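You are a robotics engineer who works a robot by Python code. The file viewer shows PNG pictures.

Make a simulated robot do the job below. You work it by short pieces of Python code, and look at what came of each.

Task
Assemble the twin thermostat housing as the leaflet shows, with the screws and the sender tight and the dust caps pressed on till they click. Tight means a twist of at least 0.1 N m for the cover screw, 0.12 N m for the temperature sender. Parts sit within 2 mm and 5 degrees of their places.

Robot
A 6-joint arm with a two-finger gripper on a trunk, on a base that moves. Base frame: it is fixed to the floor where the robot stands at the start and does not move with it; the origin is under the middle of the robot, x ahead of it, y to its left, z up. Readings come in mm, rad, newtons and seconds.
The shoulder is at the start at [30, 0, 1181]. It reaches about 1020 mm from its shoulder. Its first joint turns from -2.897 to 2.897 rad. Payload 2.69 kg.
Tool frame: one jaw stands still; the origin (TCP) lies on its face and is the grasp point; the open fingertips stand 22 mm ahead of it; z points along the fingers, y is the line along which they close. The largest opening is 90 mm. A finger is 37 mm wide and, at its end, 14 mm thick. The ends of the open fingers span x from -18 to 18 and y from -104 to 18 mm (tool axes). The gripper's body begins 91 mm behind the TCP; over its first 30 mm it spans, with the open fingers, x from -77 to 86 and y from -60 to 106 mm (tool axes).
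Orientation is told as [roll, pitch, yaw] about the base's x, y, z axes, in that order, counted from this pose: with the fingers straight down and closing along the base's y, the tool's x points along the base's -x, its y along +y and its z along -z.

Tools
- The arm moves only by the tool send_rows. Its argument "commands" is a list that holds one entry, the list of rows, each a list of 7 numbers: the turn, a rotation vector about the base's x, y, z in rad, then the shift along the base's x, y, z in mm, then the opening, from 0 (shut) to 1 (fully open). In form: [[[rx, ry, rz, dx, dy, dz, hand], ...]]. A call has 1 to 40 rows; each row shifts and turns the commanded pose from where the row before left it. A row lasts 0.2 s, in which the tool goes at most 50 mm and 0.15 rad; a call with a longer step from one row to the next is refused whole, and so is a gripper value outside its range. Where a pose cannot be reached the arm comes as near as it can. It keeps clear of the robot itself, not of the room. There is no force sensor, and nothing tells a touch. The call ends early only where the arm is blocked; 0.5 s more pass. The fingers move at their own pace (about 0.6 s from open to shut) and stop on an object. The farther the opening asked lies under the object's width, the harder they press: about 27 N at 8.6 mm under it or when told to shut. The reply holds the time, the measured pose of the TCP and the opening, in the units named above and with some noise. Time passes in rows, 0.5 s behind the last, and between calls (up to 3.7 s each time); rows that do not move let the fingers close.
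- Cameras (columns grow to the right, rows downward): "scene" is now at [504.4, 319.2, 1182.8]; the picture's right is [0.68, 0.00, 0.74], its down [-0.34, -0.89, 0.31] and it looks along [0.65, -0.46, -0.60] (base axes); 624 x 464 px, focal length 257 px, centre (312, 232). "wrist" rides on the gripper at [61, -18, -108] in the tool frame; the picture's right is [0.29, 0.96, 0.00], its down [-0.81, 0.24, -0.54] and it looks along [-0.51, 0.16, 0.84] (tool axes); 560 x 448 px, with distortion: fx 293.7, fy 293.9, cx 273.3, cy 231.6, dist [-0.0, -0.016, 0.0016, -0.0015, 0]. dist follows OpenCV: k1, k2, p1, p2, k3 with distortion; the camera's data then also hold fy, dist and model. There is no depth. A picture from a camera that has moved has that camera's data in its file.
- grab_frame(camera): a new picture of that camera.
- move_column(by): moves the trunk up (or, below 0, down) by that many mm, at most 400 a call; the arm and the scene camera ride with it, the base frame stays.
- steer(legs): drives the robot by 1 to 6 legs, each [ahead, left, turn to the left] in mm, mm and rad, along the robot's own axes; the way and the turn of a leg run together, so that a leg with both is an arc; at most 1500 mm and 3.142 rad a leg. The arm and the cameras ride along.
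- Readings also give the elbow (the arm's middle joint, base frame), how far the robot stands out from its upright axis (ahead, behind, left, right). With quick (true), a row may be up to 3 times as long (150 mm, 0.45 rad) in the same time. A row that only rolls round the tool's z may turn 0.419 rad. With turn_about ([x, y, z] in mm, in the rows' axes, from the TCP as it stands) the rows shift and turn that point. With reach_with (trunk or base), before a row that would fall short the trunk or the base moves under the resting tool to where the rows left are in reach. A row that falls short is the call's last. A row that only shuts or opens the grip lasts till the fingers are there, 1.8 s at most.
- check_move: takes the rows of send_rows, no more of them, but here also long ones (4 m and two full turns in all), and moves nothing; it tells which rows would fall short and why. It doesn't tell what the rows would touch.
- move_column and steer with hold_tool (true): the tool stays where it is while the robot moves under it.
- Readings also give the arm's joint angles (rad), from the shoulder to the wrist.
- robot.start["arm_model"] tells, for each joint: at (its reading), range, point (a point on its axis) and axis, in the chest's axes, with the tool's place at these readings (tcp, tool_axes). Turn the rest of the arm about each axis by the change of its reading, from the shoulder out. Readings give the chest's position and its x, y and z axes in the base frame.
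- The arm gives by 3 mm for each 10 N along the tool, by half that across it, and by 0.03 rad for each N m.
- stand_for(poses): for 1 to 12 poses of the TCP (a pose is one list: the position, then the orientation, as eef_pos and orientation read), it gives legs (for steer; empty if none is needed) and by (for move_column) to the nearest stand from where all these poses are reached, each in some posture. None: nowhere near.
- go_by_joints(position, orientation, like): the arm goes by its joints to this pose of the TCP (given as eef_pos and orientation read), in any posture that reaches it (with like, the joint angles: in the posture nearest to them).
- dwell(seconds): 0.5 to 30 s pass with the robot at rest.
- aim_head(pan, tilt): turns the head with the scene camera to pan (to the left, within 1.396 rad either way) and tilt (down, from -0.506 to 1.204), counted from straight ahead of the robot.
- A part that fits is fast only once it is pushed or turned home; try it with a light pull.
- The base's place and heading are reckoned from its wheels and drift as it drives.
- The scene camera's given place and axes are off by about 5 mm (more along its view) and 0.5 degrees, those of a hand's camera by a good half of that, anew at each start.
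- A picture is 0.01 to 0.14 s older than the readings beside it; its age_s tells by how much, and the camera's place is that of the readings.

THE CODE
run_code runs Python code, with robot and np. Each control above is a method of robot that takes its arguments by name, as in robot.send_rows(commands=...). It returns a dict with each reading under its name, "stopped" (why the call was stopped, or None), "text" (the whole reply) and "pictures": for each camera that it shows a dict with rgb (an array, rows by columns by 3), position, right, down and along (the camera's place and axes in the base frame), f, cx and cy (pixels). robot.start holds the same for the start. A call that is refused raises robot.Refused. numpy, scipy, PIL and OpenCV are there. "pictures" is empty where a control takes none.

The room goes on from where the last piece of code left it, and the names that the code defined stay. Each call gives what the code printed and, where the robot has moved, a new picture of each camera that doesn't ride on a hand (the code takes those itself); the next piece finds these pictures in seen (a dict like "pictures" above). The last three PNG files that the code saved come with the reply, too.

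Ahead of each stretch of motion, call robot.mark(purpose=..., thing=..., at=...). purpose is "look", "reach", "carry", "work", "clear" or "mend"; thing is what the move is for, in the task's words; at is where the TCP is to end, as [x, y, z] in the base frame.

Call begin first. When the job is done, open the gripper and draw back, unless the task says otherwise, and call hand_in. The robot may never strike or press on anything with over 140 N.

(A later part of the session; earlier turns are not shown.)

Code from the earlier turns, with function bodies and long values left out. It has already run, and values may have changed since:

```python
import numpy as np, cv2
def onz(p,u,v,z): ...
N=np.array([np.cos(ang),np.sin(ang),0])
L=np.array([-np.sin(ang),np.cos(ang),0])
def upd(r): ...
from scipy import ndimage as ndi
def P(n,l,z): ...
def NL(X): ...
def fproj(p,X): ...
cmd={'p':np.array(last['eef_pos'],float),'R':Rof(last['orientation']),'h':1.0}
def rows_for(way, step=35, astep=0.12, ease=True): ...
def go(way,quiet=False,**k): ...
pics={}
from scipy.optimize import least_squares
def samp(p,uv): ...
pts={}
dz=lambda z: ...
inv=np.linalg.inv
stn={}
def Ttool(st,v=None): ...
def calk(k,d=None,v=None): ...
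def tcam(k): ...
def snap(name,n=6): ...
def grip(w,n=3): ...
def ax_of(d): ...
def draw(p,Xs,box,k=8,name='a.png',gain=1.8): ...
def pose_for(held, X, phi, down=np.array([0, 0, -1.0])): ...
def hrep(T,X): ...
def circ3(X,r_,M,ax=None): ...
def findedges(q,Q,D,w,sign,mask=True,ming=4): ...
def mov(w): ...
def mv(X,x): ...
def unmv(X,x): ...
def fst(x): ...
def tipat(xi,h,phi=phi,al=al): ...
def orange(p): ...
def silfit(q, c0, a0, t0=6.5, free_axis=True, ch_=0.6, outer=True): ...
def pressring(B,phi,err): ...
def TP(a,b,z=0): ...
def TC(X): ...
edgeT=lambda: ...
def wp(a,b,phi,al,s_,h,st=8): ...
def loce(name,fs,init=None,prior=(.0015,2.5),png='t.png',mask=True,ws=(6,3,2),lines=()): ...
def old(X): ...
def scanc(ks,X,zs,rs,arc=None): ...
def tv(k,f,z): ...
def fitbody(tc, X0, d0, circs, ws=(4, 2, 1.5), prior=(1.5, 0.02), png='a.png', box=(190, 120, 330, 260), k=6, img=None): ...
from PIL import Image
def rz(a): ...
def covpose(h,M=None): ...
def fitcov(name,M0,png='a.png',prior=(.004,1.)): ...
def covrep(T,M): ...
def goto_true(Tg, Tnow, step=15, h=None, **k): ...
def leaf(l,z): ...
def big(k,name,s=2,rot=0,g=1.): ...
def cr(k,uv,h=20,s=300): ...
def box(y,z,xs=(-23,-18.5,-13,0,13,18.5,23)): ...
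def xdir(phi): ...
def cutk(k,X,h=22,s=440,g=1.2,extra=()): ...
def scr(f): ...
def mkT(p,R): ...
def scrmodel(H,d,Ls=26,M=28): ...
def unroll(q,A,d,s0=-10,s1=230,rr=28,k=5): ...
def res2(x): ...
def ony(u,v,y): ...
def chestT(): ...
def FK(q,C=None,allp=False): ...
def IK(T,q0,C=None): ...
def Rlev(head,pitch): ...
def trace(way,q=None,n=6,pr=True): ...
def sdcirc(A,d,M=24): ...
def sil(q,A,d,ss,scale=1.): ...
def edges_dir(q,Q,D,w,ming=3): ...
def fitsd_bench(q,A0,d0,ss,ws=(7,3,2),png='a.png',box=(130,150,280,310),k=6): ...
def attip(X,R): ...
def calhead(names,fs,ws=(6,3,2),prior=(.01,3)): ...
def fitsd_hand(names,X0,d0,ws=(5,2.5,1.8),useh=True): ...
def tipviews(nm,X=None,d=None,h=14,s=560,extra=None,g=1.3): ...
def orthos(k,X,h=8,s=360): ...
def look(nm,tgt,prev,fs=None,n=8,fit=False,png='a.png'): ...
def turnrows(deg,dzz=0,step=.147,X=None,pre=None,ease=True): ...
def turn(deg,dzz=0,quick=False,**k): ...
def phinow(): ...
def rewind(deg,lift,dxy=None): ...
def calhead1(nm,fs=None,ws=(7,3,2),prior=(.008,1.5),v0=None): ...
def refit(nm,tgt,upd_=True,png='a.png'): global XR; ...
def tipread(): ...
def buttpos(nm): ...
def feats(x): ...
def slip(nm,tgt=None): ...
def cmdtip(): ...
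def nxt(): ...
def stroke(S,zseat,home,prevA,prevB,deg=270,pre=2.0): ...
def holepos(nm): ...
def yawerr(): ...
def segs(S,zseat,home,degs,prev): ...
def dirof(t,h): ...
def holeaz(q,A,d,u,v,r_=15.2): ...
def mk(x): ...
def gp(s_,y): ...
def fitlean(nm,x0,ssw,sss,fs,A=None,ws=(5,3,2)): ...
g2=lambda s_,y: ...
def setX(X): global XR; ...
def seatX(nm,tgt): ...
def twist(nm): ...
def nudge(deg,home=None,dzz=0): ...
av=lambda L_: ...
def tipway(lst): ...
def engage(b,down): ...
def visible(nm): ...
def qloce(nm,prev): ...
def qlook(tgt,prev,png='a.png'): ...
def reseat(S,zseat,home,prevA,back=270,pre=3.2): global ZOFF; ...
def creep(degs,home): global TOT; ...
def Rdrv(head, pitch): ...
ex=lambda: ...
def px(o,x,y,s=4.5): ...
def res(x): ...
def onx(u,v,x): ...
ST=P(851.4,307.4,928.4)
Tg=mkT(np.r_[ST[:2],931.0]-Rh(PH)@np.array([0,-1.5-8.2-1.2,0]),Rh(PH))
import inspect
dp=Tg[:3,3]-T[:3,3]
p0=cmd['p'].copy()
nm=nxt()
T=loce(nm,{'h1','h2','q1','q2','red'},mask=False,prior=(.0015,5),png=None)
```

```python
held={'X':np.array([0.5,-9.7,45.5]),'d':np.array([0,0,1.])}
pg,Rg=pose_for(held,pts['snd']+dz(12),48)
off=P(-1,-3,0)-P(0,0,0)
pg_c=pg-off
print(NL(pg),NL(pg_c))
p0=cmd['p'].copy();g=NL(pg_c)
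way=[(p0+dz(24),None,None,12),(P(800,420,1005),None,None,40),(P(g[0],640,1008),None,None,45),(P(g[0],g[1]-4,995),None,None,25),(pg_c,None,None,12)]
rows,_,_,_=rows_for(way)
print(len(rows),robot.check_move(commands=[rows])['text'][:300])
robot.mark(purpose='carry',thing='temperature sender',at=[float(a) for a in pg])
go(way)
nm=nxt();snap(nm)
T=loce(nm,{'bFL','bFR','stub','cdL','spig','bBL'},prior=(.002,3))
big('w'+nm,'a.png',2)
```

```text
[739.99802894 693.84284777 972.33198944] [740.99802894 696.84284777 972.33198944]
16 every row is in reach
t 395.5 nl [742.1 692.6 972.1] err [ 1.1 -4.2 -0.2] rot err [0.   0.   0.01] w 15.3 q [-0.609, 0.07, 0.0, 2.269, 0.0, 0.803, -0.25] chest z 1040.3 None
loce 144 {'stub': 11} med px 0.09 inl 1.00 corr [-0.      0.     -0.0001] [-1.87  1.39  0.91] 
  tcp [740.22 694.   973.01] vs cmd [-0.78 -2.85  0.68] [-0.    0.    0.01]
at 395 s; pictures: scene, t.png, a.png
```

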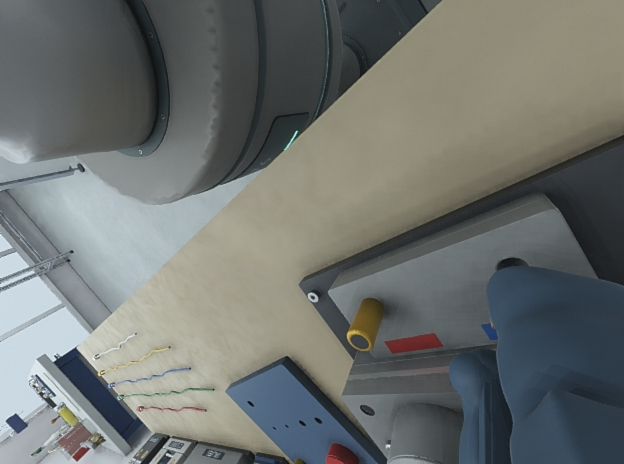

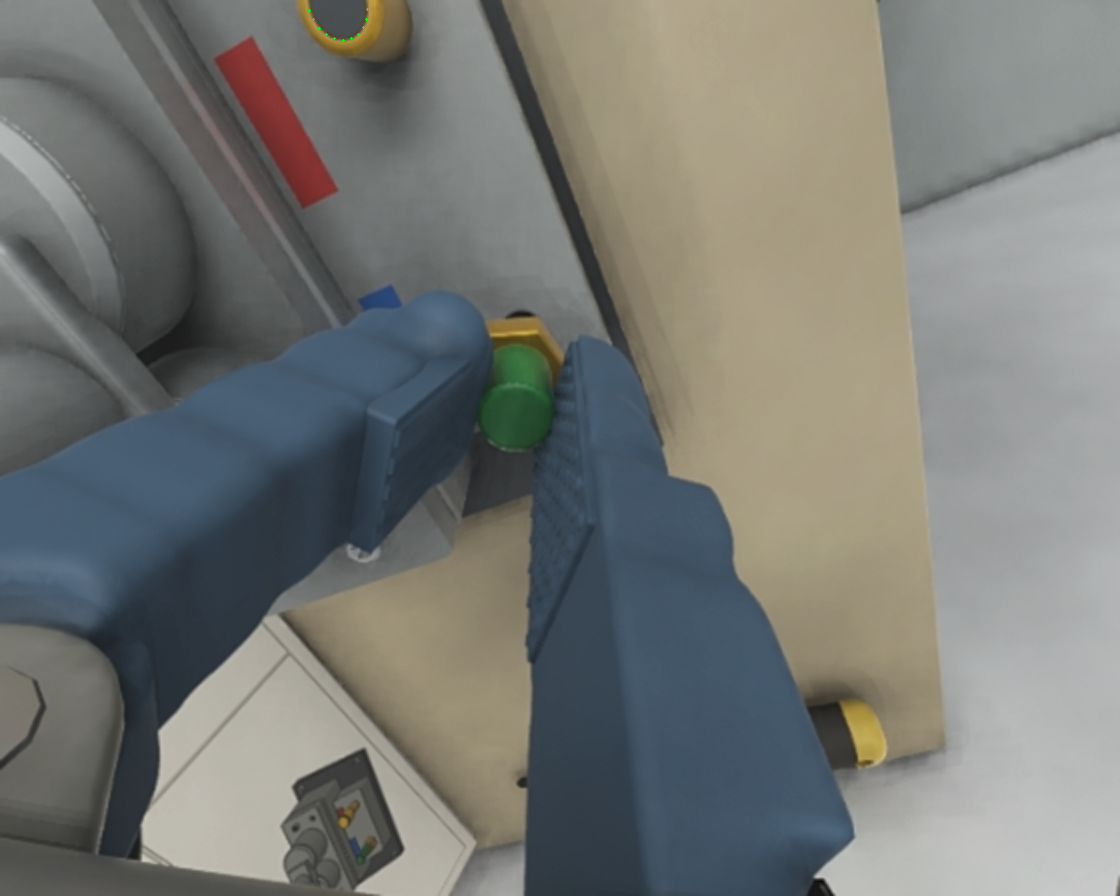

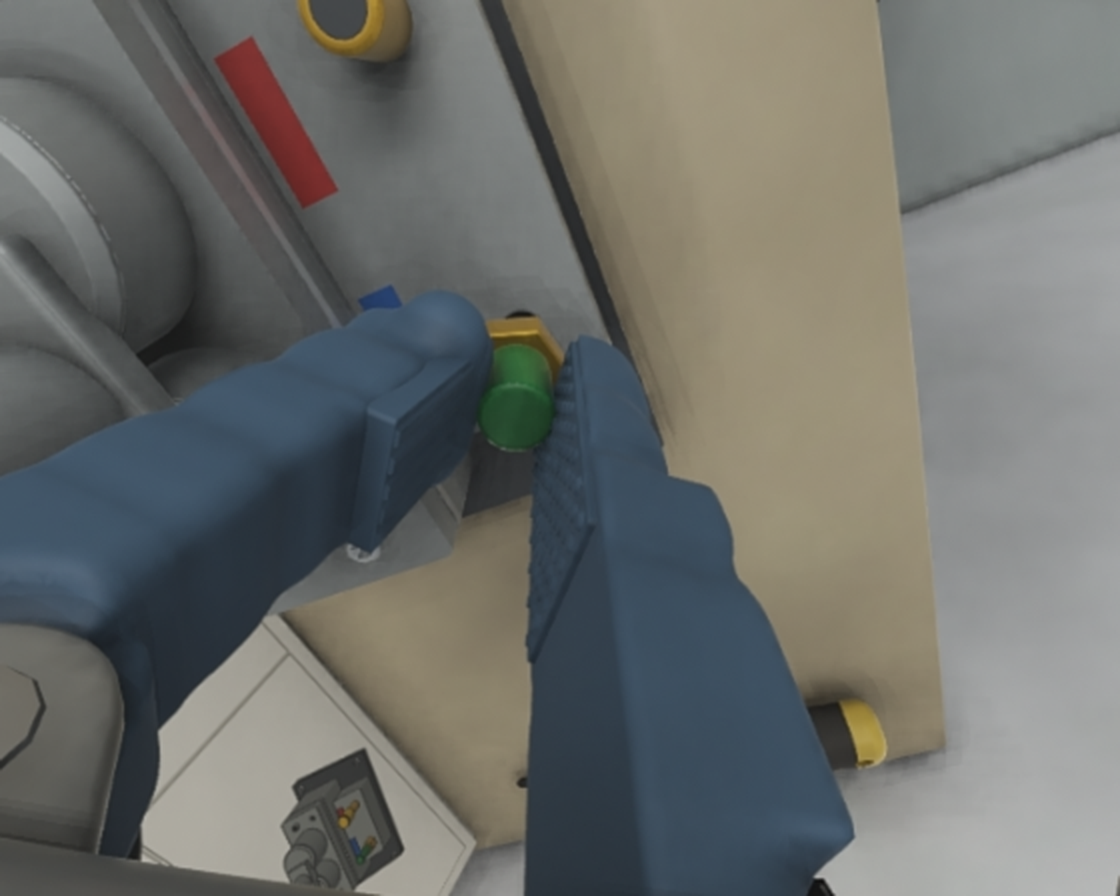

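```python
tc=tcam('w144')
def hexpts(c,R_,a0,M=12):
    V=[c+R_*np.array([np.cos(np.radians(a0+60*i)),np.sin(np.radians(a0+60*i)),0]) for i in range(7)]
    return np.vstack([np.linspace(V[i],V[i+1],M) for i in range(6)])
EX,EY=np.array([1.,0,0]),np.array([0,1.,0])
c_top=np.array([.5,-9.7,3.2])
Ti=np.linalg.inv(T)
hole=(Ti@np.c_[circ3(pts['snd'],6.2,40)[0],np.ones(40)].T).T[:,:3]
draw(tc,[circ3(c_top,8.2,40,(EX,EY))[0],circ3(c_top+[0,0,20.6],8.2,40,(EX,EY))[0],hexpts(c_top+[0,0,20.6],12.3,-15),hexpts(c_top+[0,0,30.3],12.3,-15),hole],(215,140,305,235),10,'a.png',1.6)
draw(tc,[],(215,140,305,235),10,'b.png',1.6)
print((Ti@[*pts['snd'],1])[:3])
```

```text
[ 0.85595549 -9.63101961 58.18284253]
at 395 s; pictures: a.png, b.png
```

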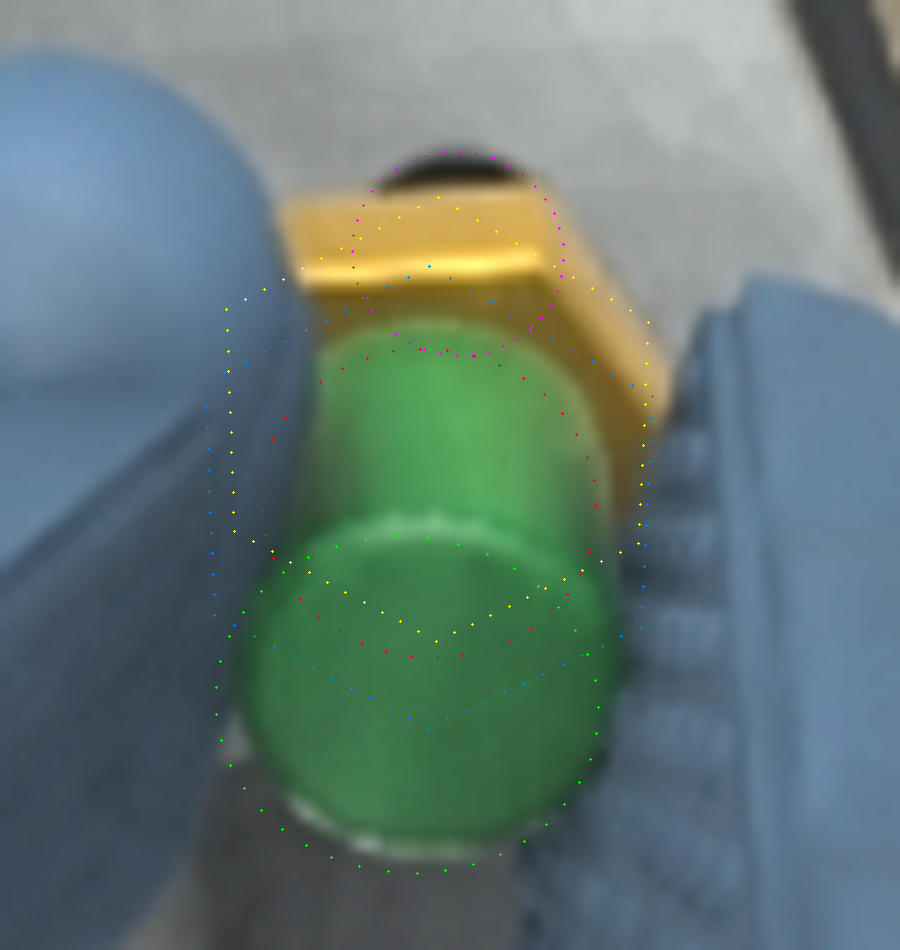

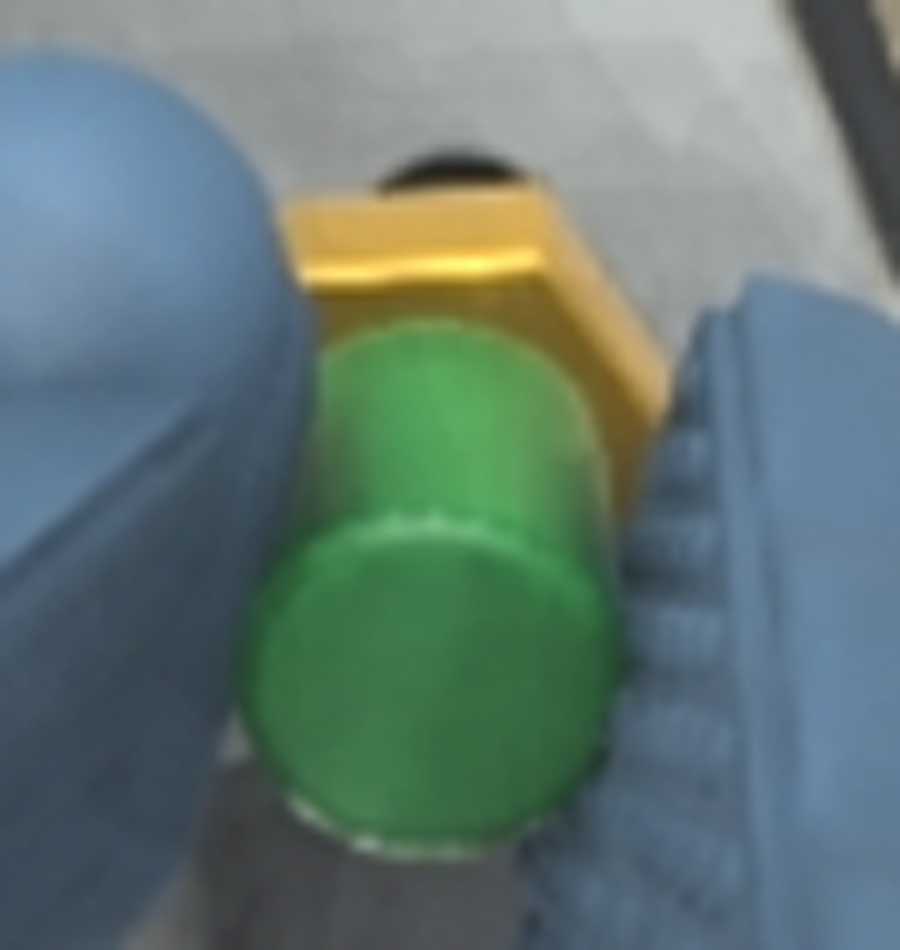

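```python
def px(u,v,box=(215,140),k=10): return np.array([(u+.5)/k-.5+box[0],(v+.5)/k-.5+box[1]])
topc=[px(*a) for a in [(240,690),(262,590),(330,535),(430,515),(520,537),(590,592),(627,670),(600,760),(530,830),(420,860),(320,825),(265,760)]]
botc=[px(*a) for a in [(330,345),(380,324),(430,319),(500,333),(560,372),(598,440)]]
hv={'t1':px(543,262),'b1':px(540,182),'t2':px(660,428),'b2':px(674,372),'b0':px(278,203)}
def model(x):
    c=x[:3];d=np.array([x[3],x[4],1]);d/=np.linalg.norm(d);e1,e2=ax_of(d);return c,d,e1,e2
def res(x):
    c,d,e1,e2=model(x);r=[]
    for S,o in ((topc,0.),(botc,x[7])):
        uv=fproj(tc,circ3(c+o*d,x[6],360,(e1,e2))[0])
        r+=[np.linalg.norm(uv-s,axis=1).min()/.5 for s in S]
    for k,uv in hv.items():
        a=x[5]+np.radians(60)*(int(k[1])-1);Q=c+(x[7]+(x[9] if k[0]=='b' else 0))*d+x[8]*(np.cos(a)*e1+np.sin(a)*e2)
        r+=list((fproj(tc,Q)[0]-uv)/.6)
    return np.r_[r,(x[2]-3.2)/.5,(x[6]-8.2)/.2,(x[7]-20.6)/.5,(x[8]-12.3)/.3,(x[9]-9.7)/.5,x[3]/.03,x[4]/.02]
so=least_squares(res,[1.2,-8.7,3.2,0,0,.2,8.2,20.6,12.3,9.7],diff_step=1e-3,x_scale=[1,1,1,.02,.02,.05,.3,1,.3,1])
print(so.x.round(3),np.abs(so.fun).max(),so.fun.round(1))
c,d,e1,e2=model(so.x);print('tip',c+42.3*d, 'hex a',np.degrees(so.x[5]),e1,e2)
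```

```text
[ 1.793 -9.012  3.135  0.014 -0.043  0.134  8.24  21.031 12.163  9.721] 3.6134202842268337 [ 0.8  0.9  0.6  0.1  0.3  0.3  1.   0.4  0.4  1.7  0.6  1.2  0.1  0.3  0.7  0.7  0.4  0.1 -1.5 -0.9 -1.7  0.2  3.6  3.5 -0.8 -0.7  1.2  1.  -0.1  0.2  0.9 -0.5  0.   0.5 -2.2]
tip [  2.37279955 -10.84635613  45.39094193] hex a 7.654065129033479 [ 0.99990621  0.00059395 -0.01368247] [0.         0.99905915 0.04336835]
at 395 s; pictures: none, as the robot has not moved
```

```python
ims=[]
for k in ['w142','w143','w144']:
    t_=tcam(k)
    c,d,e1,e2=model(so.x)
    V=lambda o:np.vstack([np.linspace(c+o*d+so.x[8]*(np.cos(so.x[5]+np.radians(60*i))*e1+np.sin(so.x[5]+np.radians(60*i))*e2),c+o*d+so.x[8]*(np.cos(so.x[5]+np.radians(60*i+60))*e1+np.sin(so.x[5]+np.radians(60*i+60))*e2),8) for i in range(6)])
    ims.append(draw(t_,[circ3(c,so.x[6],40,(e1,e2))[0],circ3(c+so.x[7]*d,so.x[6],40,(e1,e2))[0],V(so.x[7]),V(so.x[7]+so.x[9])],(228,150,288,230),10,None,1.6))
Image.fromarray(np.hstack(ims)).save('a.png')
```

```text
at 395 s; pictures: a.png
```

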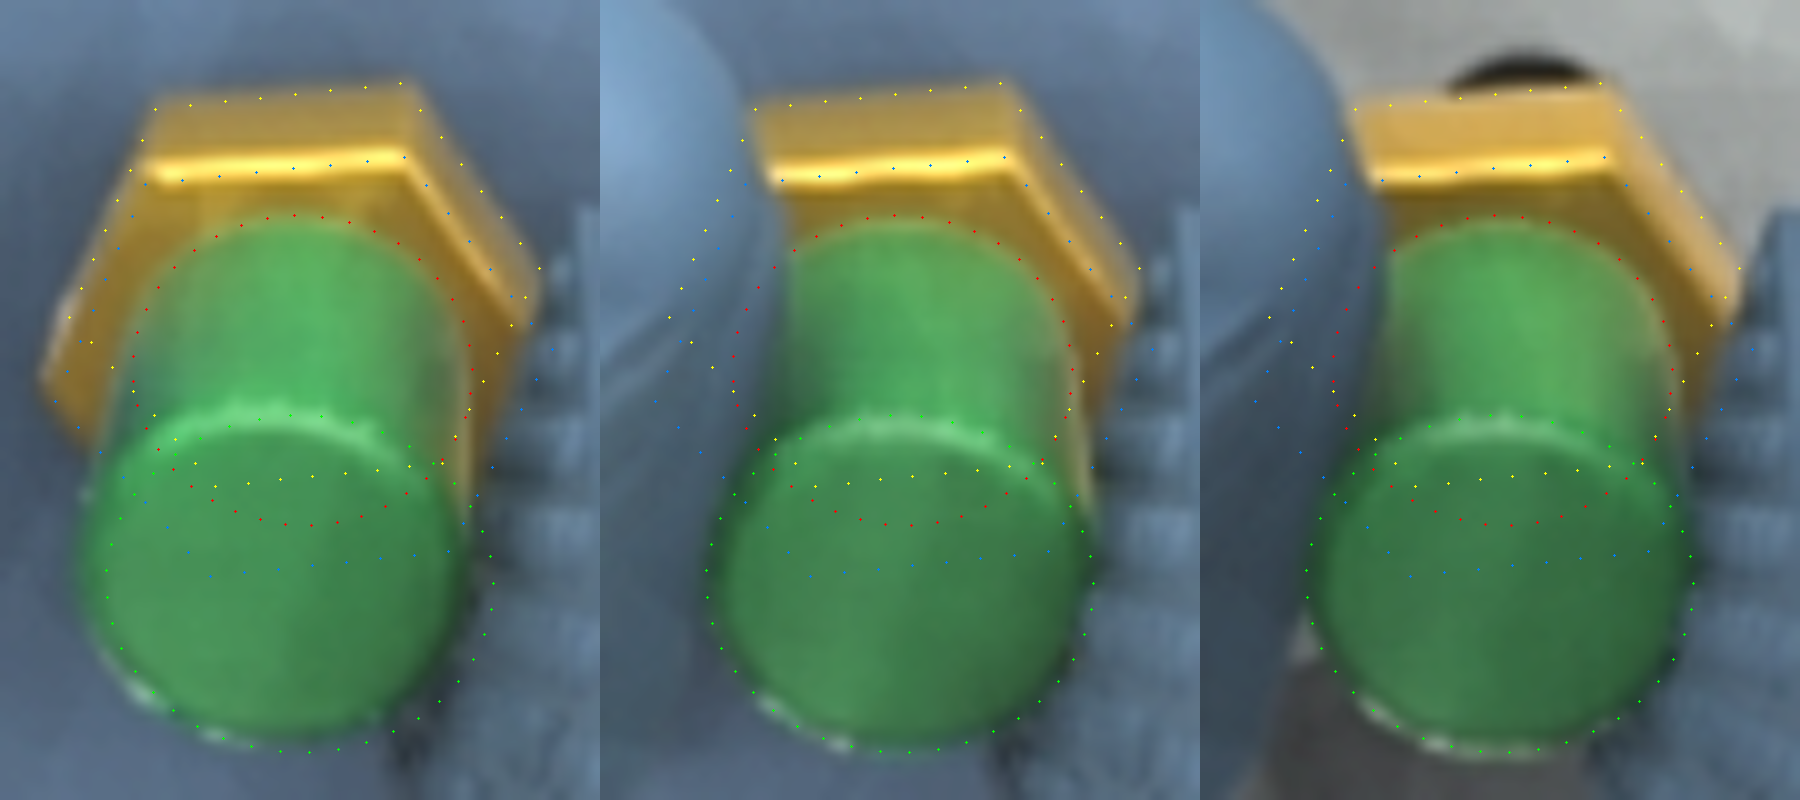

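```python
def edgefit(img,tc,curves,x0,pri,ws=(3,2,1.2),xs=None):
    # curves(x) -> list of (3D polyline, colour weights or None)
    x=np.array(x0,float)
    for w in ws:
        S=[]
        for Q,ch in curves(x):
            uv=fproj(tc,Q);t=np.gradient(uv,axis=0);t/=np.linalg.norm(t,axis=1)[:,None];nn=np.c_[t[:,1],-t[:,0]]
            ts=np.linspace(-w,w,41);c=samp(img,uv[:,None]+nn[:,None]*ts[None,:,None])
            g=ndi.gaussian_filter1d(c,max(1,.5/(ts[1]-ts[0])),axis=1,order=1,mode='nearest')/(ts[1]-ts[0])
            m=np.linalg.norm(g,axis=2) if ch is None else np.abs(g@np.array(ch,float))
            j=m.argmax(1);ok=(j>1)&(j<39)&(m.max(1)>1.5);S.append((uv+nn*ts[j][:,None],nn,ok))
        raw=lambda x:np.concatenate([((fproj(tc,Q)-E)*nn).sum(1)[ok] for (Q,ch),(E,nn,ok) in zip(curves(x),S)])
        def res(x):
            r=raw(x);return np.r_[np.sign(r)*.5*np.sqrt(np.log1p((r/.5)**2))/.8,pri(x)]
        so=least_squares(res,x,x_scale=xs if xs is not None else 1.);x=so.x
    print('fit',x.round(3),'sd',np.sqrt(np.diag(inv(so.jac.T@so.jac))).round(3),'med',np.median(np.abs(raw(x))).round(2))
    return x,np.vstack([E[ok] for E,nn,ok in S])
def arc(c,r,e1,e2,a0,a1,M=16):
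    th=np.radians(np.linspace(a0,a1,M));return c+r*(np.cos(th)[:,None]*e1+np.sin(th)[:,None]*e2)
def scurves(x,full=False):
    c,d,e1,e2=model(x);V=lambda i,o:c+o*d+x[8]*(np.cos(x[5]+np.radians(60*(i-1)))*e1+np.sin(x[5]+np.radians(60*(i-1)))*e2)
    seg=lambda a,b,f0=.15,f1=.85:np.linspace(a+(b-a)*f0,a+(b-a)*f1,10)
    C=[(arc(c+.5*d,x[6],e1,e2,110,240),(-1,2,-1)),(arc(c+x[7]*d,x[6],e1,e2,-50,50),(-1,1,0)),
       (seg(V(0,x[7]+x[9]),V(1,x[7]+x[9])),(1,0,-1)),(seg(V(1,x[7]+x[9]),V(2,x[7]+x[9])),(1,0,-1))]
    if full: C+=[(seg(V(-1,x[7]+x[9]),V(0,x[7]+x[9])),(1,0,-1)),(seg(V(-1,x[7]+.5),V(-2,x[7]+.5),.1,.4),(1,0,-1)),(arc(c+.5*d,x[6],e1,e2,240,280,6),(-1,2,-1))]
    return C
xs=[1,1,1,.02,.02,.05,.3,1,.3,1]
x0=np.array([1.5,-10.2,3.2,0,-.01,.2,8.2,20.6,12.7,9.7])
pri=lambda x:np.r_[(x[2]-3.2)/.5,(x[6]-8.2)/.3,(x[7]-20.6)/.5,(x[8]-12.6)/.4,(x[9]-9.7)/.5,x[3]/.03,x[4]/.04]
xa,E=edgefit(pics['w142'],tcam('w142'),lambda x:scurves(x,True),x0,pri,xs=xs)
im1=draw(tcam('w142'),[np.vstack([q for q,_ in scurves(xa,True)]),E],(228,150,288,230),10,None,1.6)
pri2=lambda x:np.r_[(x[2]-xa[2])/.3,(x[6:]-xa[6:])/.05,(x[5]-xa[5])/.03,x[3]/.03,x[4]/.05]
x1=xa.copy();x1[1]+=1;x1[4]-=.03
xb,E=edgefit(pics['w144'],tc,scurves,x1,pri2,xs=xs)
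im2=draw(tc,[np.vstack([q for q,_ in scurves(xb)]),E],(228,150,288,230),10,None,1.6)
Image.fromarray(np.hstack([im1,im2])).save('a.png')
for x in (xa,xb):
    c,d,e1,e2=model(x);print('top',c.round(2),'hex bottom',(c+(x[7]+x[9])*d).round(2),'tip',(c+42.3*d).round(2))
```

```text
fit [  1.865 -10.328   3.161  -0.      0.008   0.154   8.264  20.627  12.629   9.893] sd [0.324 0.13  0.491 0.014 0.006 0.026 0.094 0.466 0.149 0.449] med 0.12
fit [ 1.716 -8.922  3.165  0.006 -0.047  0.152  8.256 20.626 12.632  9.895] sd [0.244 0.199 0.295 0.009 0.01  0.022 0.043 0.05  0.049 0.05 ] med 0.06
top [  1.86 -10.33   3.16] hex bottom [  1.86 -10.09  33.68] tip [  1.85 -10.    45.46]
top [ 1.72 -8.92  3.16] hex bottom [  1.9  -10.37  33.65] tip [  1.96 -10.92  45.42]
at 395 s; pictures: a.png
```

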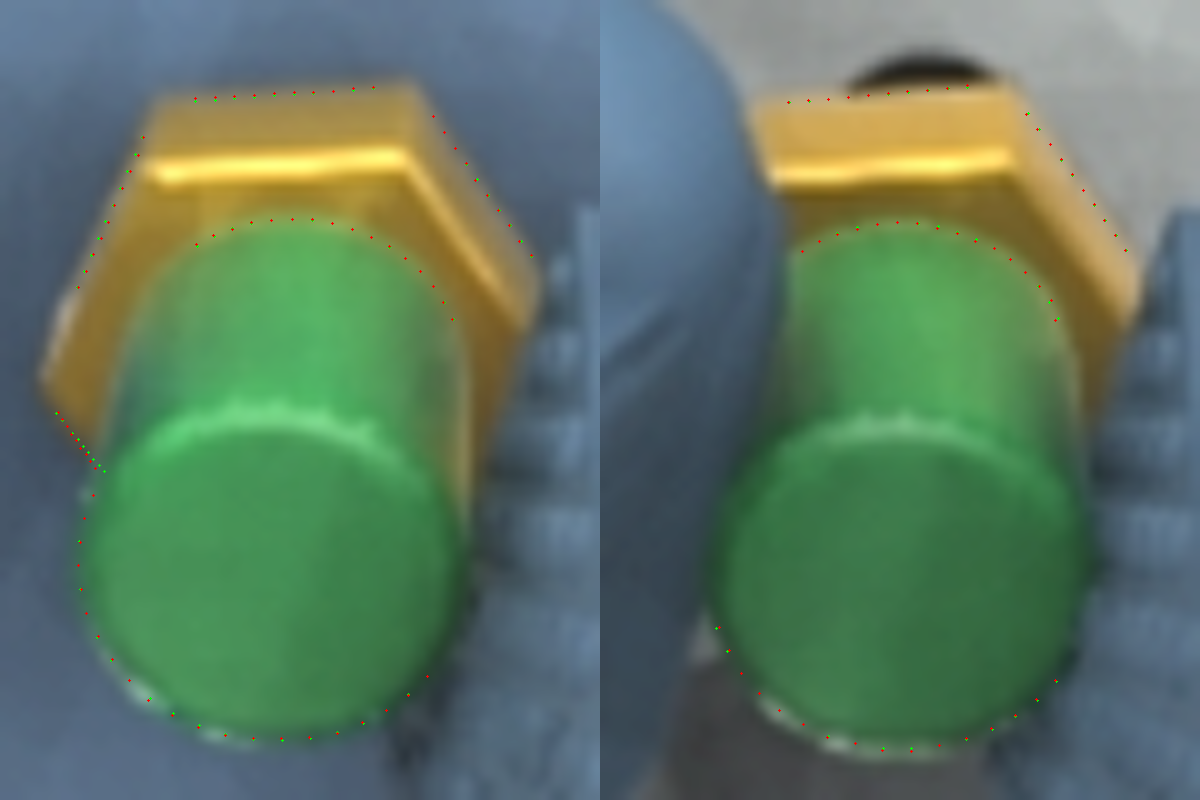

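```python
for k in pics:
    if k[0]!='w': continue
    try: q=calk(k)
    except Exception as e: continue
    uv=fproj(q,ST)[0];dd=(ST-q['position'])@q['along']
    if 10<uv[0]<550 and 10<uv[1]<438 and 0<dd<330:
        print(k,uv.round(0),round(dd),'dir',NL((ST-q['position'])/np.linalg.norm(ST-q['position'])).round(2),'stn',k[1:] in stn and NL(stn[k[1:]][3:]).round(1))
```

```text
w6 [22. 79.] 178 dir [ 0.24 -0.56 -0.79] stn [-0.1 -0.   0.4]
w9 [216. 358.] 193 dir [-0.03 -0.85 -0.52] stn [-0.  -1.1  0.4]
w10 [220. 390.] 179 dir [-0.03 -0.9  -0.44] stn [ 0.6 -1.9  0.5]
w11 [223. 396.] 175 dir [-0.02 -0.9  -0.43] stn [ 0.2 -0.7  0.8]
w12 [223. 396.] 176 dir [-0.02 -0.9  -0.43] stn [ 0.1 -0.8  0.7]
w13 [217. 329.] 214 dir [-0.02 -0.8  -0.59] stn [ 1.  -0.8  0.9]
w14 [303. 401.] 315 dir [ 0.18 -0.91 -0.38] stn [ 0.2 -1.   0.1]
w15 [304. 405.] 313 dir [ 0.18 -0.91 -0.36] stn [ 0.6 -0.8  0.2]
w16 [306. 412.] 309 dir [ 0.19 -0.92 -0.35] stn [ 0.9 -0.9  1.5]
w17 [301. 392.] 325 dir [ 0.18 -0.9  -0.4 ] stn [ 0.4 -0.2  1.1]
w18 [311. 404.] 319 dir [ 0.21 -0.91 -0.36] stn [-0.1 -1.6  1.1]
w20 [285. 333.] 184 dir [-0.31 -0.78 -0.55] stn [ 0.5 -1.8 -1.3]
w21 [293. 355.] 173 dir [-0.32 -0.81 -0.49] stn [ 0.5 -2.7  0. ]
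w22 [297. 362.] 170 dir [-0.32 -0.82 -0.47] stn [ 1.3 -2.2  1. ]
w23 [284. 301.] 207 dir [-0.27 -0.73 -0.63] stn False
w28 [216. 316.] 162 dir [ 0.11 -0.76 -0.64] stn [ 0.8 -0.3  0.1]
w29 [215. 345.] 150 dir [ 0.12 -0.81 -0.57] stn [ 2.1 -1.2 -0.9]
w30 [222. 276.] 193 dir [ 0.11 -0.67 -0.73] stn [ 1.3 -0.4  1. ]
w31 [219. 341.] 150 dir [ 0.15 -0.8  -0.58] stn [ 0.  -0.3 -0.3]
w32 [216. 342.] 150 dir [ 0.14 -0.81 -0.58] stn [ 0.3 -1.2 -1.3]
w33 [221. 336.] 154 dir [ 0.14 -0.8  -0.59] stn [ 1.1 -0.3  0.4]
w34 [233. 350.] 153 dir [ 0.36 -0.76 -0.54] stn [ 0.7 -1.   0.4]
w35 [266. 296.] 177 dir [ 0.25 -0.69 -0.68] stn False
w36 [214. 329.] 146 dir [ 0.1  -0.79 -0.61] stn [ 0.6  0.7 -0.6]
w37 [226. 341.] 150 dir [ 0.33 -0.76 -0.56] stn [ 0.3 -1.1 -0.5]
w38 [229. 341.] 150 dir [ 0.35 -0.75 -0.56] stn [ 2.2 -0.5  0.1]
w39 [218. 292.] 191 dir [ 0.29 -0.67 -0.68] stn False
w44 [ 72. 319.] 163 dir [-0.62 -0.55 -0.57] stn [ 0.1 -0.2  0.6]
w45 [205. 366.] 162 dir [-0.32 -0.79 -0.52] stn [ 1.1 -1.2  0.4]
w46 [219. 369.] 167 dir [ 0.33 -0.8  -0.49] stn [ 2.2 -0.6  3.2]
w47 [223. 372.] 166 dir [ 0.35 -0.81 -0.48] stn False
w70 [522.  38.] 199 dir [-0.56 -0.17 -0.81] stn [-1.5 -0.3 -4.5]
w75 [355. 201.] 143 dir [-0.58  0.28 -0.76] stn [ 1.3 -0.4 -1.1]
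w76 [361. 268.] 143 dir [-0.7   0.3  -0.65] stn [-0.1 -0.7 -1. ]
w77 [363. 279.] 136 dir [-0.72  0.32 -0.62] stn [ 0.  -0.1 -1.6]
w78 [353. 204.] 172 dir [-0.5   0.25 -0.83] stn [ 0.2 -0.3 -0.3]
w82 [422. 145.] 111 dir [-0.64  0.06 -0.77] stn [ 0.8  0.1 -0.3]
w83 [437. 156.] 104 dir [-0.68  0.07 -0.73] stn [ 0.4 -1.5 -0.1]
w84 [396.  93.] 142 dir [-0.43 -0.07 -0.9 ] stn [  0.3   5.3 -11.1]
w118 [495. 149.] 320 dir [-0.1  -0.64 -0.76] stn [-1.3 -2.   0.1]
w119 [503. 152.] 312 dir [-0.11 -0.65 -0.75] stn [-0.5 -1.2  0.5]
w141 [257. 191.] 149 dir [ 0.23  0.36 -0.91] stn [ 1.2 -0.3  1. ]
w142 [253. 210.] 126 dir [ 0.26  0.4  -0.88] stn [ 0.2 -0.5 -0.4]
w143 [252. 210.] 126 dir [ 0.26  0.4  -0.88] stn [-0.1 -0.4 -0.2]
at 395 s; pictures: none, as the robot has not moved
```

```python
ks=['w75','w76','w77','w82','w83','w141','w142']
def bcur(x,q):
    c=x[:3];d=np.array([x[3],x[4],-1]);d/=np.linalg.norm(d);v=c-q['position'];v[2]=0;v/=np.linalg.norm(v);e1=v-(v@d)*d;e1/=np.linalg.norm(e1);e2=np.cross(d,e1)
    return [(arc(c+.5*d,x[5],e1,e2,-80,80,24),(-1,2,-1)),(arc(c+x[6]*d,x[5],e1,e2,125,235,16),(-1,1,0))]
x=np.r_[ST,0,0,8.25,20.6]
for w in (3,2,1.2):
    S={}
    for k in ks:
        q=calk(k);S[k]=[]
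        for Q,ch in bcur(x,q):
            uv=fproj(q,Q);t=np.gradient(uv,axis=0);t/=np.linalg.norm(t,axis=1)[:,None];nn=np.c_[t[:,1],-t[:,0]]
            ts=np.linspace(-w,w,41);c=samp(pics[k],uv[:,None]+nn[:,None]*ts[None,:,None])
            g=ndi.gaussian_filter1d(c,max(1,.5/(ts[1]-ts[0])),axis=1,order=1,mode='nearest')/(ts[1]-ts[0]);m=np.abs(g@np.array(ch,float))
            j=m.argmax(1);ok=(j>1)&(j<39)&(m.max(1)>3);S[k].append((uv+nn*ts[j][:,None],nn,ok))
    qs={k:calk(k) for k in ks}
    rawk=lambda x,k:np.concatenate([((fproj(qs[k],Q)-E)*nn).sum(1)[ok] for (Q,ch),(E,nn,ok) in zip(bcur(x,qs[k]),S[k])])
    so=least_squares(lambda x:np.concatenate([rawk(x,k) for k in ks]),x,loss='cauchy',f_scale=.5,x_scale=[1,1,1,.03,.03,.3,1]);x=so.x
print(NL(x[:3]).round(2),NL(np.r_[x[3:5],0]).round(3),x[5:].round(2),{k:np.median(np.abs(rawk(x,k))).round(2) for k in ks})
print('in tool 142',(inv(Ttool('142'))@[*x[:3],1])[:3].round(2),Ttool('142')[:3,:3].T@np.r_[x[3:5],-1])
Image.fromarray(np.hstack([cutk(k,x[:3]+dz(-8),40,360,1.4,[(Q,(255,0,0)) for Q,_ in bcur(x,qs[k])]) for k in ['w76','w82','w83','w141','w142']])).save('a.png')
```

```text
[850.57 307.53 927.31] [-0.01   0.005  0.   ] [ 8.31 21.29] {'w75': np.float64(0.25), 'w76': np.float64(0.38), 'w77': np.float64(0.39), 'w82': np.float64(0.14), 'w83': np.float64(0.1), 'w141': np.float64(0.09), 'w142': np.float64(0.1)}
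in tool 142 [  1.04 -10.13   4.32] [0.00290376 0.00933944 1.00002074]
at 395 s; pictures: a.png
```

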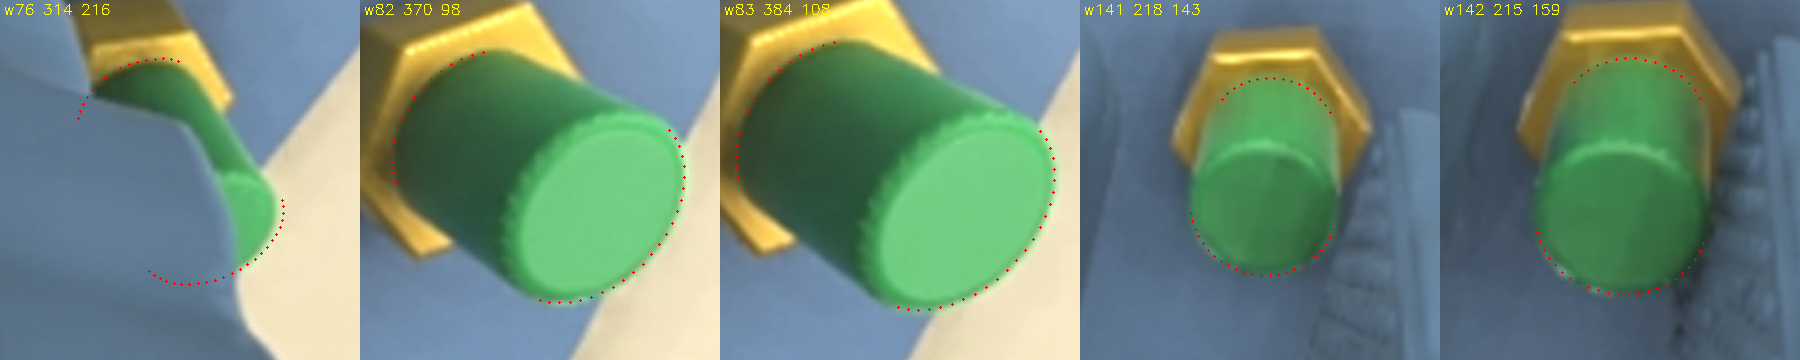

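```python
d=np.array([.008,-.046,1]);d/=np.linalg.norm(d)
held={'X':np.array([1.2,-10.7,47.3]),'d':d}
print('head cam in tool',(inv(T)@[*pics['s144']['position'],1])[:3].round(0))
hrep(T,pts['snd'])
pg,Rg=pose_for(held,pts['snd']+dz(3),48.6)
robot.mark(purpose='carry',thing='temperature sender',at=[float(a) for a in pg])
goto_true(mkT(pg,Rg),T,step=5)
r=upd(robot.aim_head(pan=1.0,tilt=0.6));print(r['stopped'],r['head pan, tilt'])
nm=nxt();snap(nm);stn[nm]=stn['144'].copy()
T=loce(nm,{'bFL','bFR','stub','cdL','spig','bBL'},prior=(.002,2))
hrep(T,pts['snd'])
print('head cam in tool',(inv(T)@[*pics['s'+nm]['position'],1])[:3].round(0))
big('s'+nm,'a.png',2)
```

```text
head cam in tool [ 40.  65. -78.]
held point - target [ 0.57 -0.96 10.88] axis [ 0.029 -0.036 -0.999]
t 396.2 nl [742.8 692.7 964. ] err [ 1.  -3.3 -0.9] rot err [-0.0028 -0.0033  0.0107] w 15.3 q [-0.579, 0.086, 0.0, 2.276, 0.059, 0.782, -0.321] chest z 1040.2 None
None [0.998, 0.602]
loce 145 {'stub': 9} med px 0.09 inl 1.00 corr [-0.     -0.     -0.0001] [-0.8   0.76  0.25] 
  tcp [741.66 693.5  964.65] vs cmd [-0.15 -2.58 -0.25] [-0.0059 -0.0039  0.0086]
held point - target [0.88 0.04 2.13] axis [ 0.005 -0.005 -1.   ]
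head cam in tool [  76.   56. -114.]
at 398 s; pictures: scene, t.png, a.png
```

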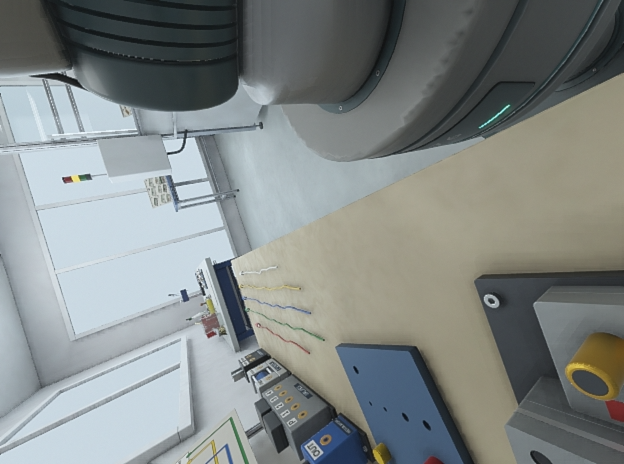

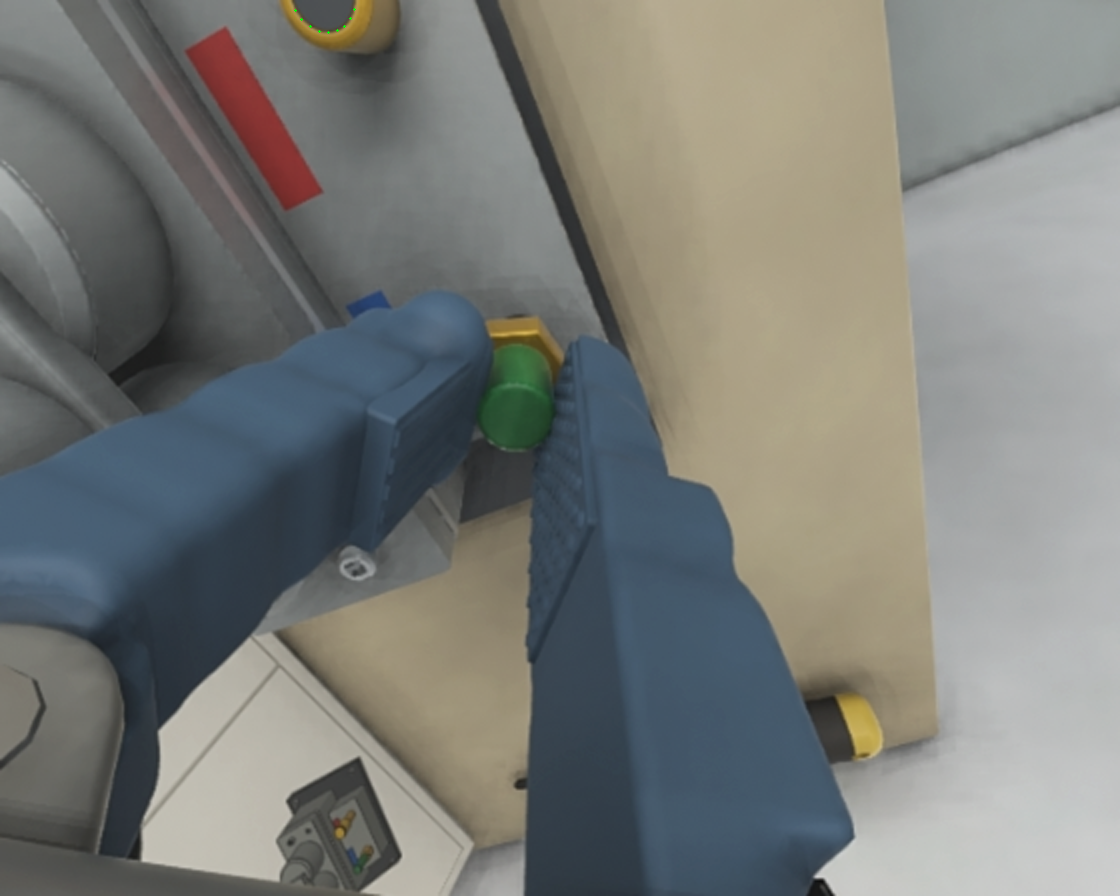

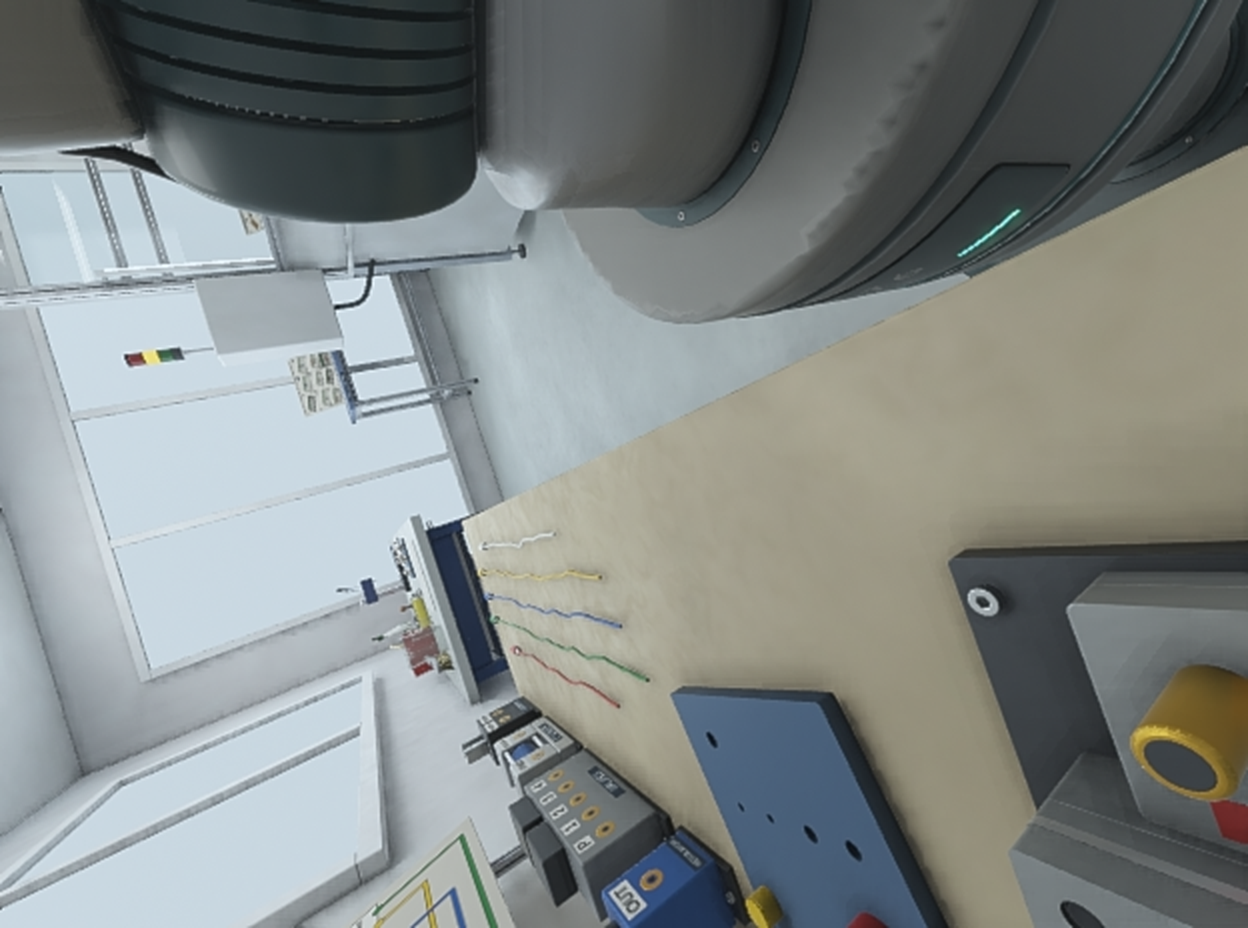

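```python
q=calk('w144');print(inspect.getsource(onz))
RC=[onz(q,np.array(a)/2,914.9) for a in [(215,60),(251,37),(338,190),(303,209)]]
print([NL(a).round(1) for a in RC])
cand=[]
for k in pics:
    if k[0]!='w' or k[1:] not in stn: continue
    q=calk(k);X=np.array(RC+[pts['snd']]);uv=fproj(q,X);dd=(X-q['position'])@q['along']
    if (uv[:,0]>10).all() and (uv[:,0]<550).all() and (uv[:,1]>10).all() and (uv[:,1]<438).all() and (dd>0).all() and dd.max()<300:
        cand.append(k)
print(cand)
def ortho2(k,c,hn,hl,s=4):
    q=calk(k);nn,ll=np.meshgrid(-(np.arange(2*hn*s)+.5)/s+hn,-(np.arange(2*hl*s)+.5)/s+hl,indexing='ij')
    uv=fproj(q,c+nn.reshape(-1,1)*N+ll.reshape(-1,1)*L).astype(np.float32)
    im=cv2.remap(q['rgb'].astype(np.float32),uv[:,0].reshape(nn.shape),uv[:,1].reshape(nn.shape),cv2.INTER_CUBIC);im=np.clip(im,0,255).astype(np.uint8)
    cv2.putText(im,k,(3,14),0,.5,(255,255,0),1);return im
ims=[ortho2(k,P(760,655,914.9),30,50,3) for k in cand]
while len(ims)%6: ims.append(ims[0]*0)
Image.fromarray(np.vstack([np.hstack(ims[i:i+6]) for i in range(0,len(ims),6)])).save('a.png')
```

```text
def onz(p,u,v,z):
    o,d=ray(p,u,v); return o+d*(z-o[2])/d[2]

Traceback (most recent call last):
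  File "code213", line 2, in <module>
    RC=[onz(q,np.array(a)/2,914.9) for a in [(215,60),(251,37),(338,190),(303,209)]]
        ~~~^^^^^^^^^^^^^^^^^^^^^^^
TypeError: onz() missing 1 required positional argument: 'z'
at 398 s; pictures: none, as the robot has not moved
```

```python
q=calk('w144')
RC=[onz(q,a[0]/2-.25,a[1]/2-.25,914.9) for a in [(215,60),(251,37),(338,190),(303,209)]]
print([NL(a).round(1) for a in RC])
cand=[]
for k in pics:
    if k[0]!='w' or k[1:] not in stn: continue
    q=calk(k);X=np.array(RC+[pts['snd']]);uv=fproj(q,X);dd=(X-q['position'])@q['along']
    if (uv[:,0]>10).all() and (uv[:,0]<550).all() and (uv[:,1]>10).all() and (uv[:,1]<438).all() and (dd>0).all() and dd.max()<300:
        cand.append(k)
print(cand)
def ortho2(k,c,hn,hl,s=4):
    q=calk(k);nn,ll=np.meshgrid(-(np.arange(2*hn*s)+.5)/s+hn,-(np.arange(2*hl*s)+.5)/s+hl,indexing='ij')
    uv=fproj(q,c+nn.reshape(-1,1)*N+ll.reshape(-1,1)*L).astype(np.float32)
    im=cv2.remap(q['rgb'].astype(np.float32),uv[:,0].reshape(nn.shape),uv[:,1].reshape(nn.shape),cv2.INTER_CUBIC);im=np.clip(im,0,255).astype(np.uint8)
    cv2.putText(im,k,(3,14),0,.5,(255,255,0),1);return im
ims=[ortho2(k,P(760,655,914.9),30,50,3) for k in cand]
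while len(ims)%6: ims.append(ims[0]*0)
Image.fromarray(np.vstack([np.hstack(ims[i:i+6]) for i in range(0,len(ims),6)])).save('a.png')
```

```text
[array([783. , 597.5, 914.9]), array([772.4, 597.5, 914.9]), array([773.3, 633.2, 914.9]), array([784.4, 633.2, 914.9])]
['w3', 'w5', 'w40', 'w41', 'w42', 'w43', 'w56', 'w57', 'w58', 'w59', 'w63', 'w64', 'w65', 'w66', 'w71', 'w72', 'w73', 'w74', 'w79', 'w80', 'w81', 'w111', 'w112', 'w144', 'w145']
at 398 s; pictures: a.png
```

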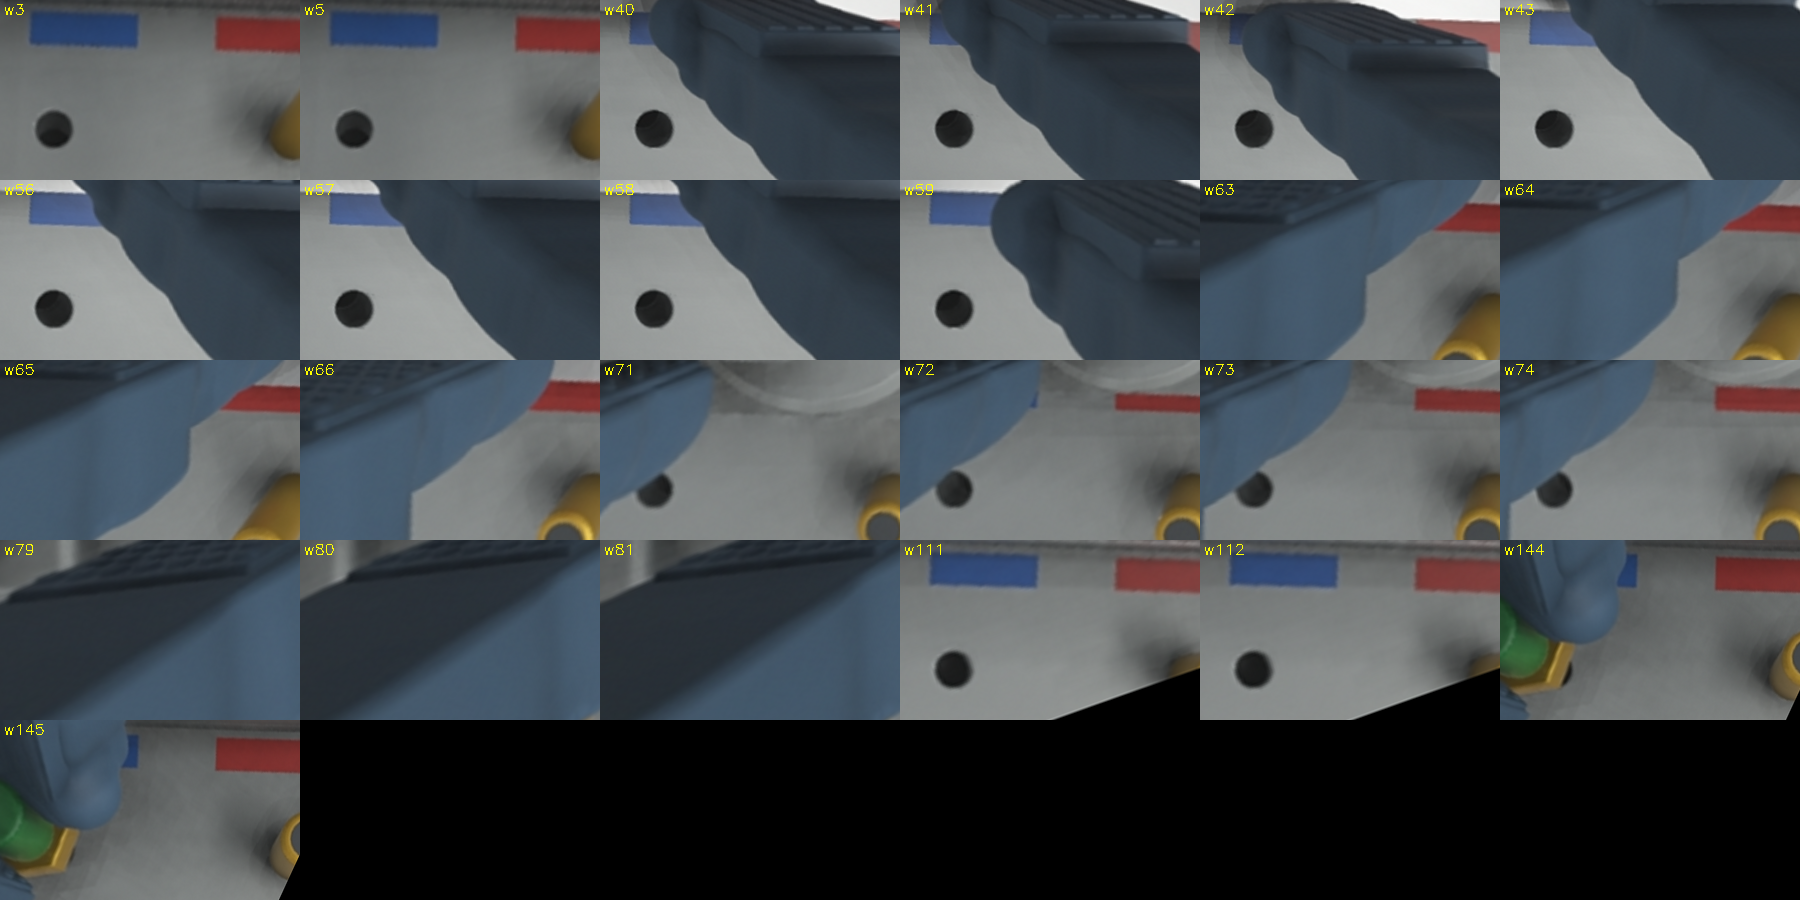

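```python
def rect(x,M=8):
    c=P(*x[:3]);a=x[3];en=np.cos(a)*N+np.sin(a)*L;el=-np.sin(a)*N+np.cos(a)*L;Q=[];D=[]
    for s in (1,-1):
        t=np.linspace(-.85,.85,2*M)[:,None];Q.append(c+s*x[4]*en+t*x[5]*el);D.append(np.tile(s*en,(2*M,1)))
        t=np.linspace(-.7,.7,M)[:,None];Q.append(c+s*x[5]*el+t*x[4]*en);D.append(np.tile(s*el,(M,1)))
    return np.vstack(Q),np.vstack(D)
RECT={}
for nme,x in (('_red',[778.3,615.3,914.9,-.025,5.5,17.9]),('_blue',[779.8,677,914.9,-.025,5.5,17.9])):
    x=np.array(x,float);ks=['w3','w5','w111','w112'];qs={k:calk(k) for k in ks}
    for w in (3,2):
        S={k:findedges(qs[k],*rect(x),w,0,False) for k in ks}
        raw=lambda x:np.concatenate([((fproj(qs[k],rect(x)[0])-S[k][0])*S[k][1]).sum(1)[S[k][2]] for k in ks])
        so=least_squares(lambda x:np.r_[raw(x),(x[2]-914.9)/.3],x,loss='cauchy',f_scale=.4);x=so.x
    print(nme,x.round(3),np.median(np.abs(raw(x))));RECT[nme]=x
def decklines():
    Q,D=rect(RECT['_red']);Qb,Db=rect(RECT['_blue'])
    return [('_red',Q,D,0),('_blue',Qb[-8:],Db[-8:],0)]
for n_ in ['144','145']:
    T=loce(n_,{'stub'},prior=(.002,2),lines=decklines(),ws=(3,2));hrep(T,pts['snd'])
draw(calk('w145'),[circ3(pts['snd'],6.2,40)[0]],(235,145,285,180),14,'a.png',1.6);
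```

```text
_red [778.122 615.175 915.1    -0.032   5.459  17.954] 0.0852663865948593
_blue [780.084 676.999 915.007  -0.031   5.491  17.924] 0.08384765754105017
loce 144 {'stub': 11, '_red': 48} med px 0.08 inl 1.00 corr [ 0.      0.0004 -0.0003] [-1.81  1.36  0.72] 
  tcp [740.28 693.97 972.82] vs cmd [-1.53 -2.11  7.92] [-0.0436 -0.0161  0.0093]
held point - target [ 0.62 -1.   10.69] axis [ 0.029 -0.036 -0.999]
loce 145 {'stub': 9, '_red': 48} med px 0.06 inl 1.00 corr [ 0.0004 -0.0003  0.0003] [-0.94  0.84  0.8 ] 
  tcp [741.53 693.58 965.2 ] vs cmd [-0.28 -2.5   0.3 ] [-0.0055 -0.0042  0.009 ]
held point - target [0.75 0.15 2.67] axis [ 0.005 -0.004 -1.   ]
at 398 s; pictures: t.png, a.png
```

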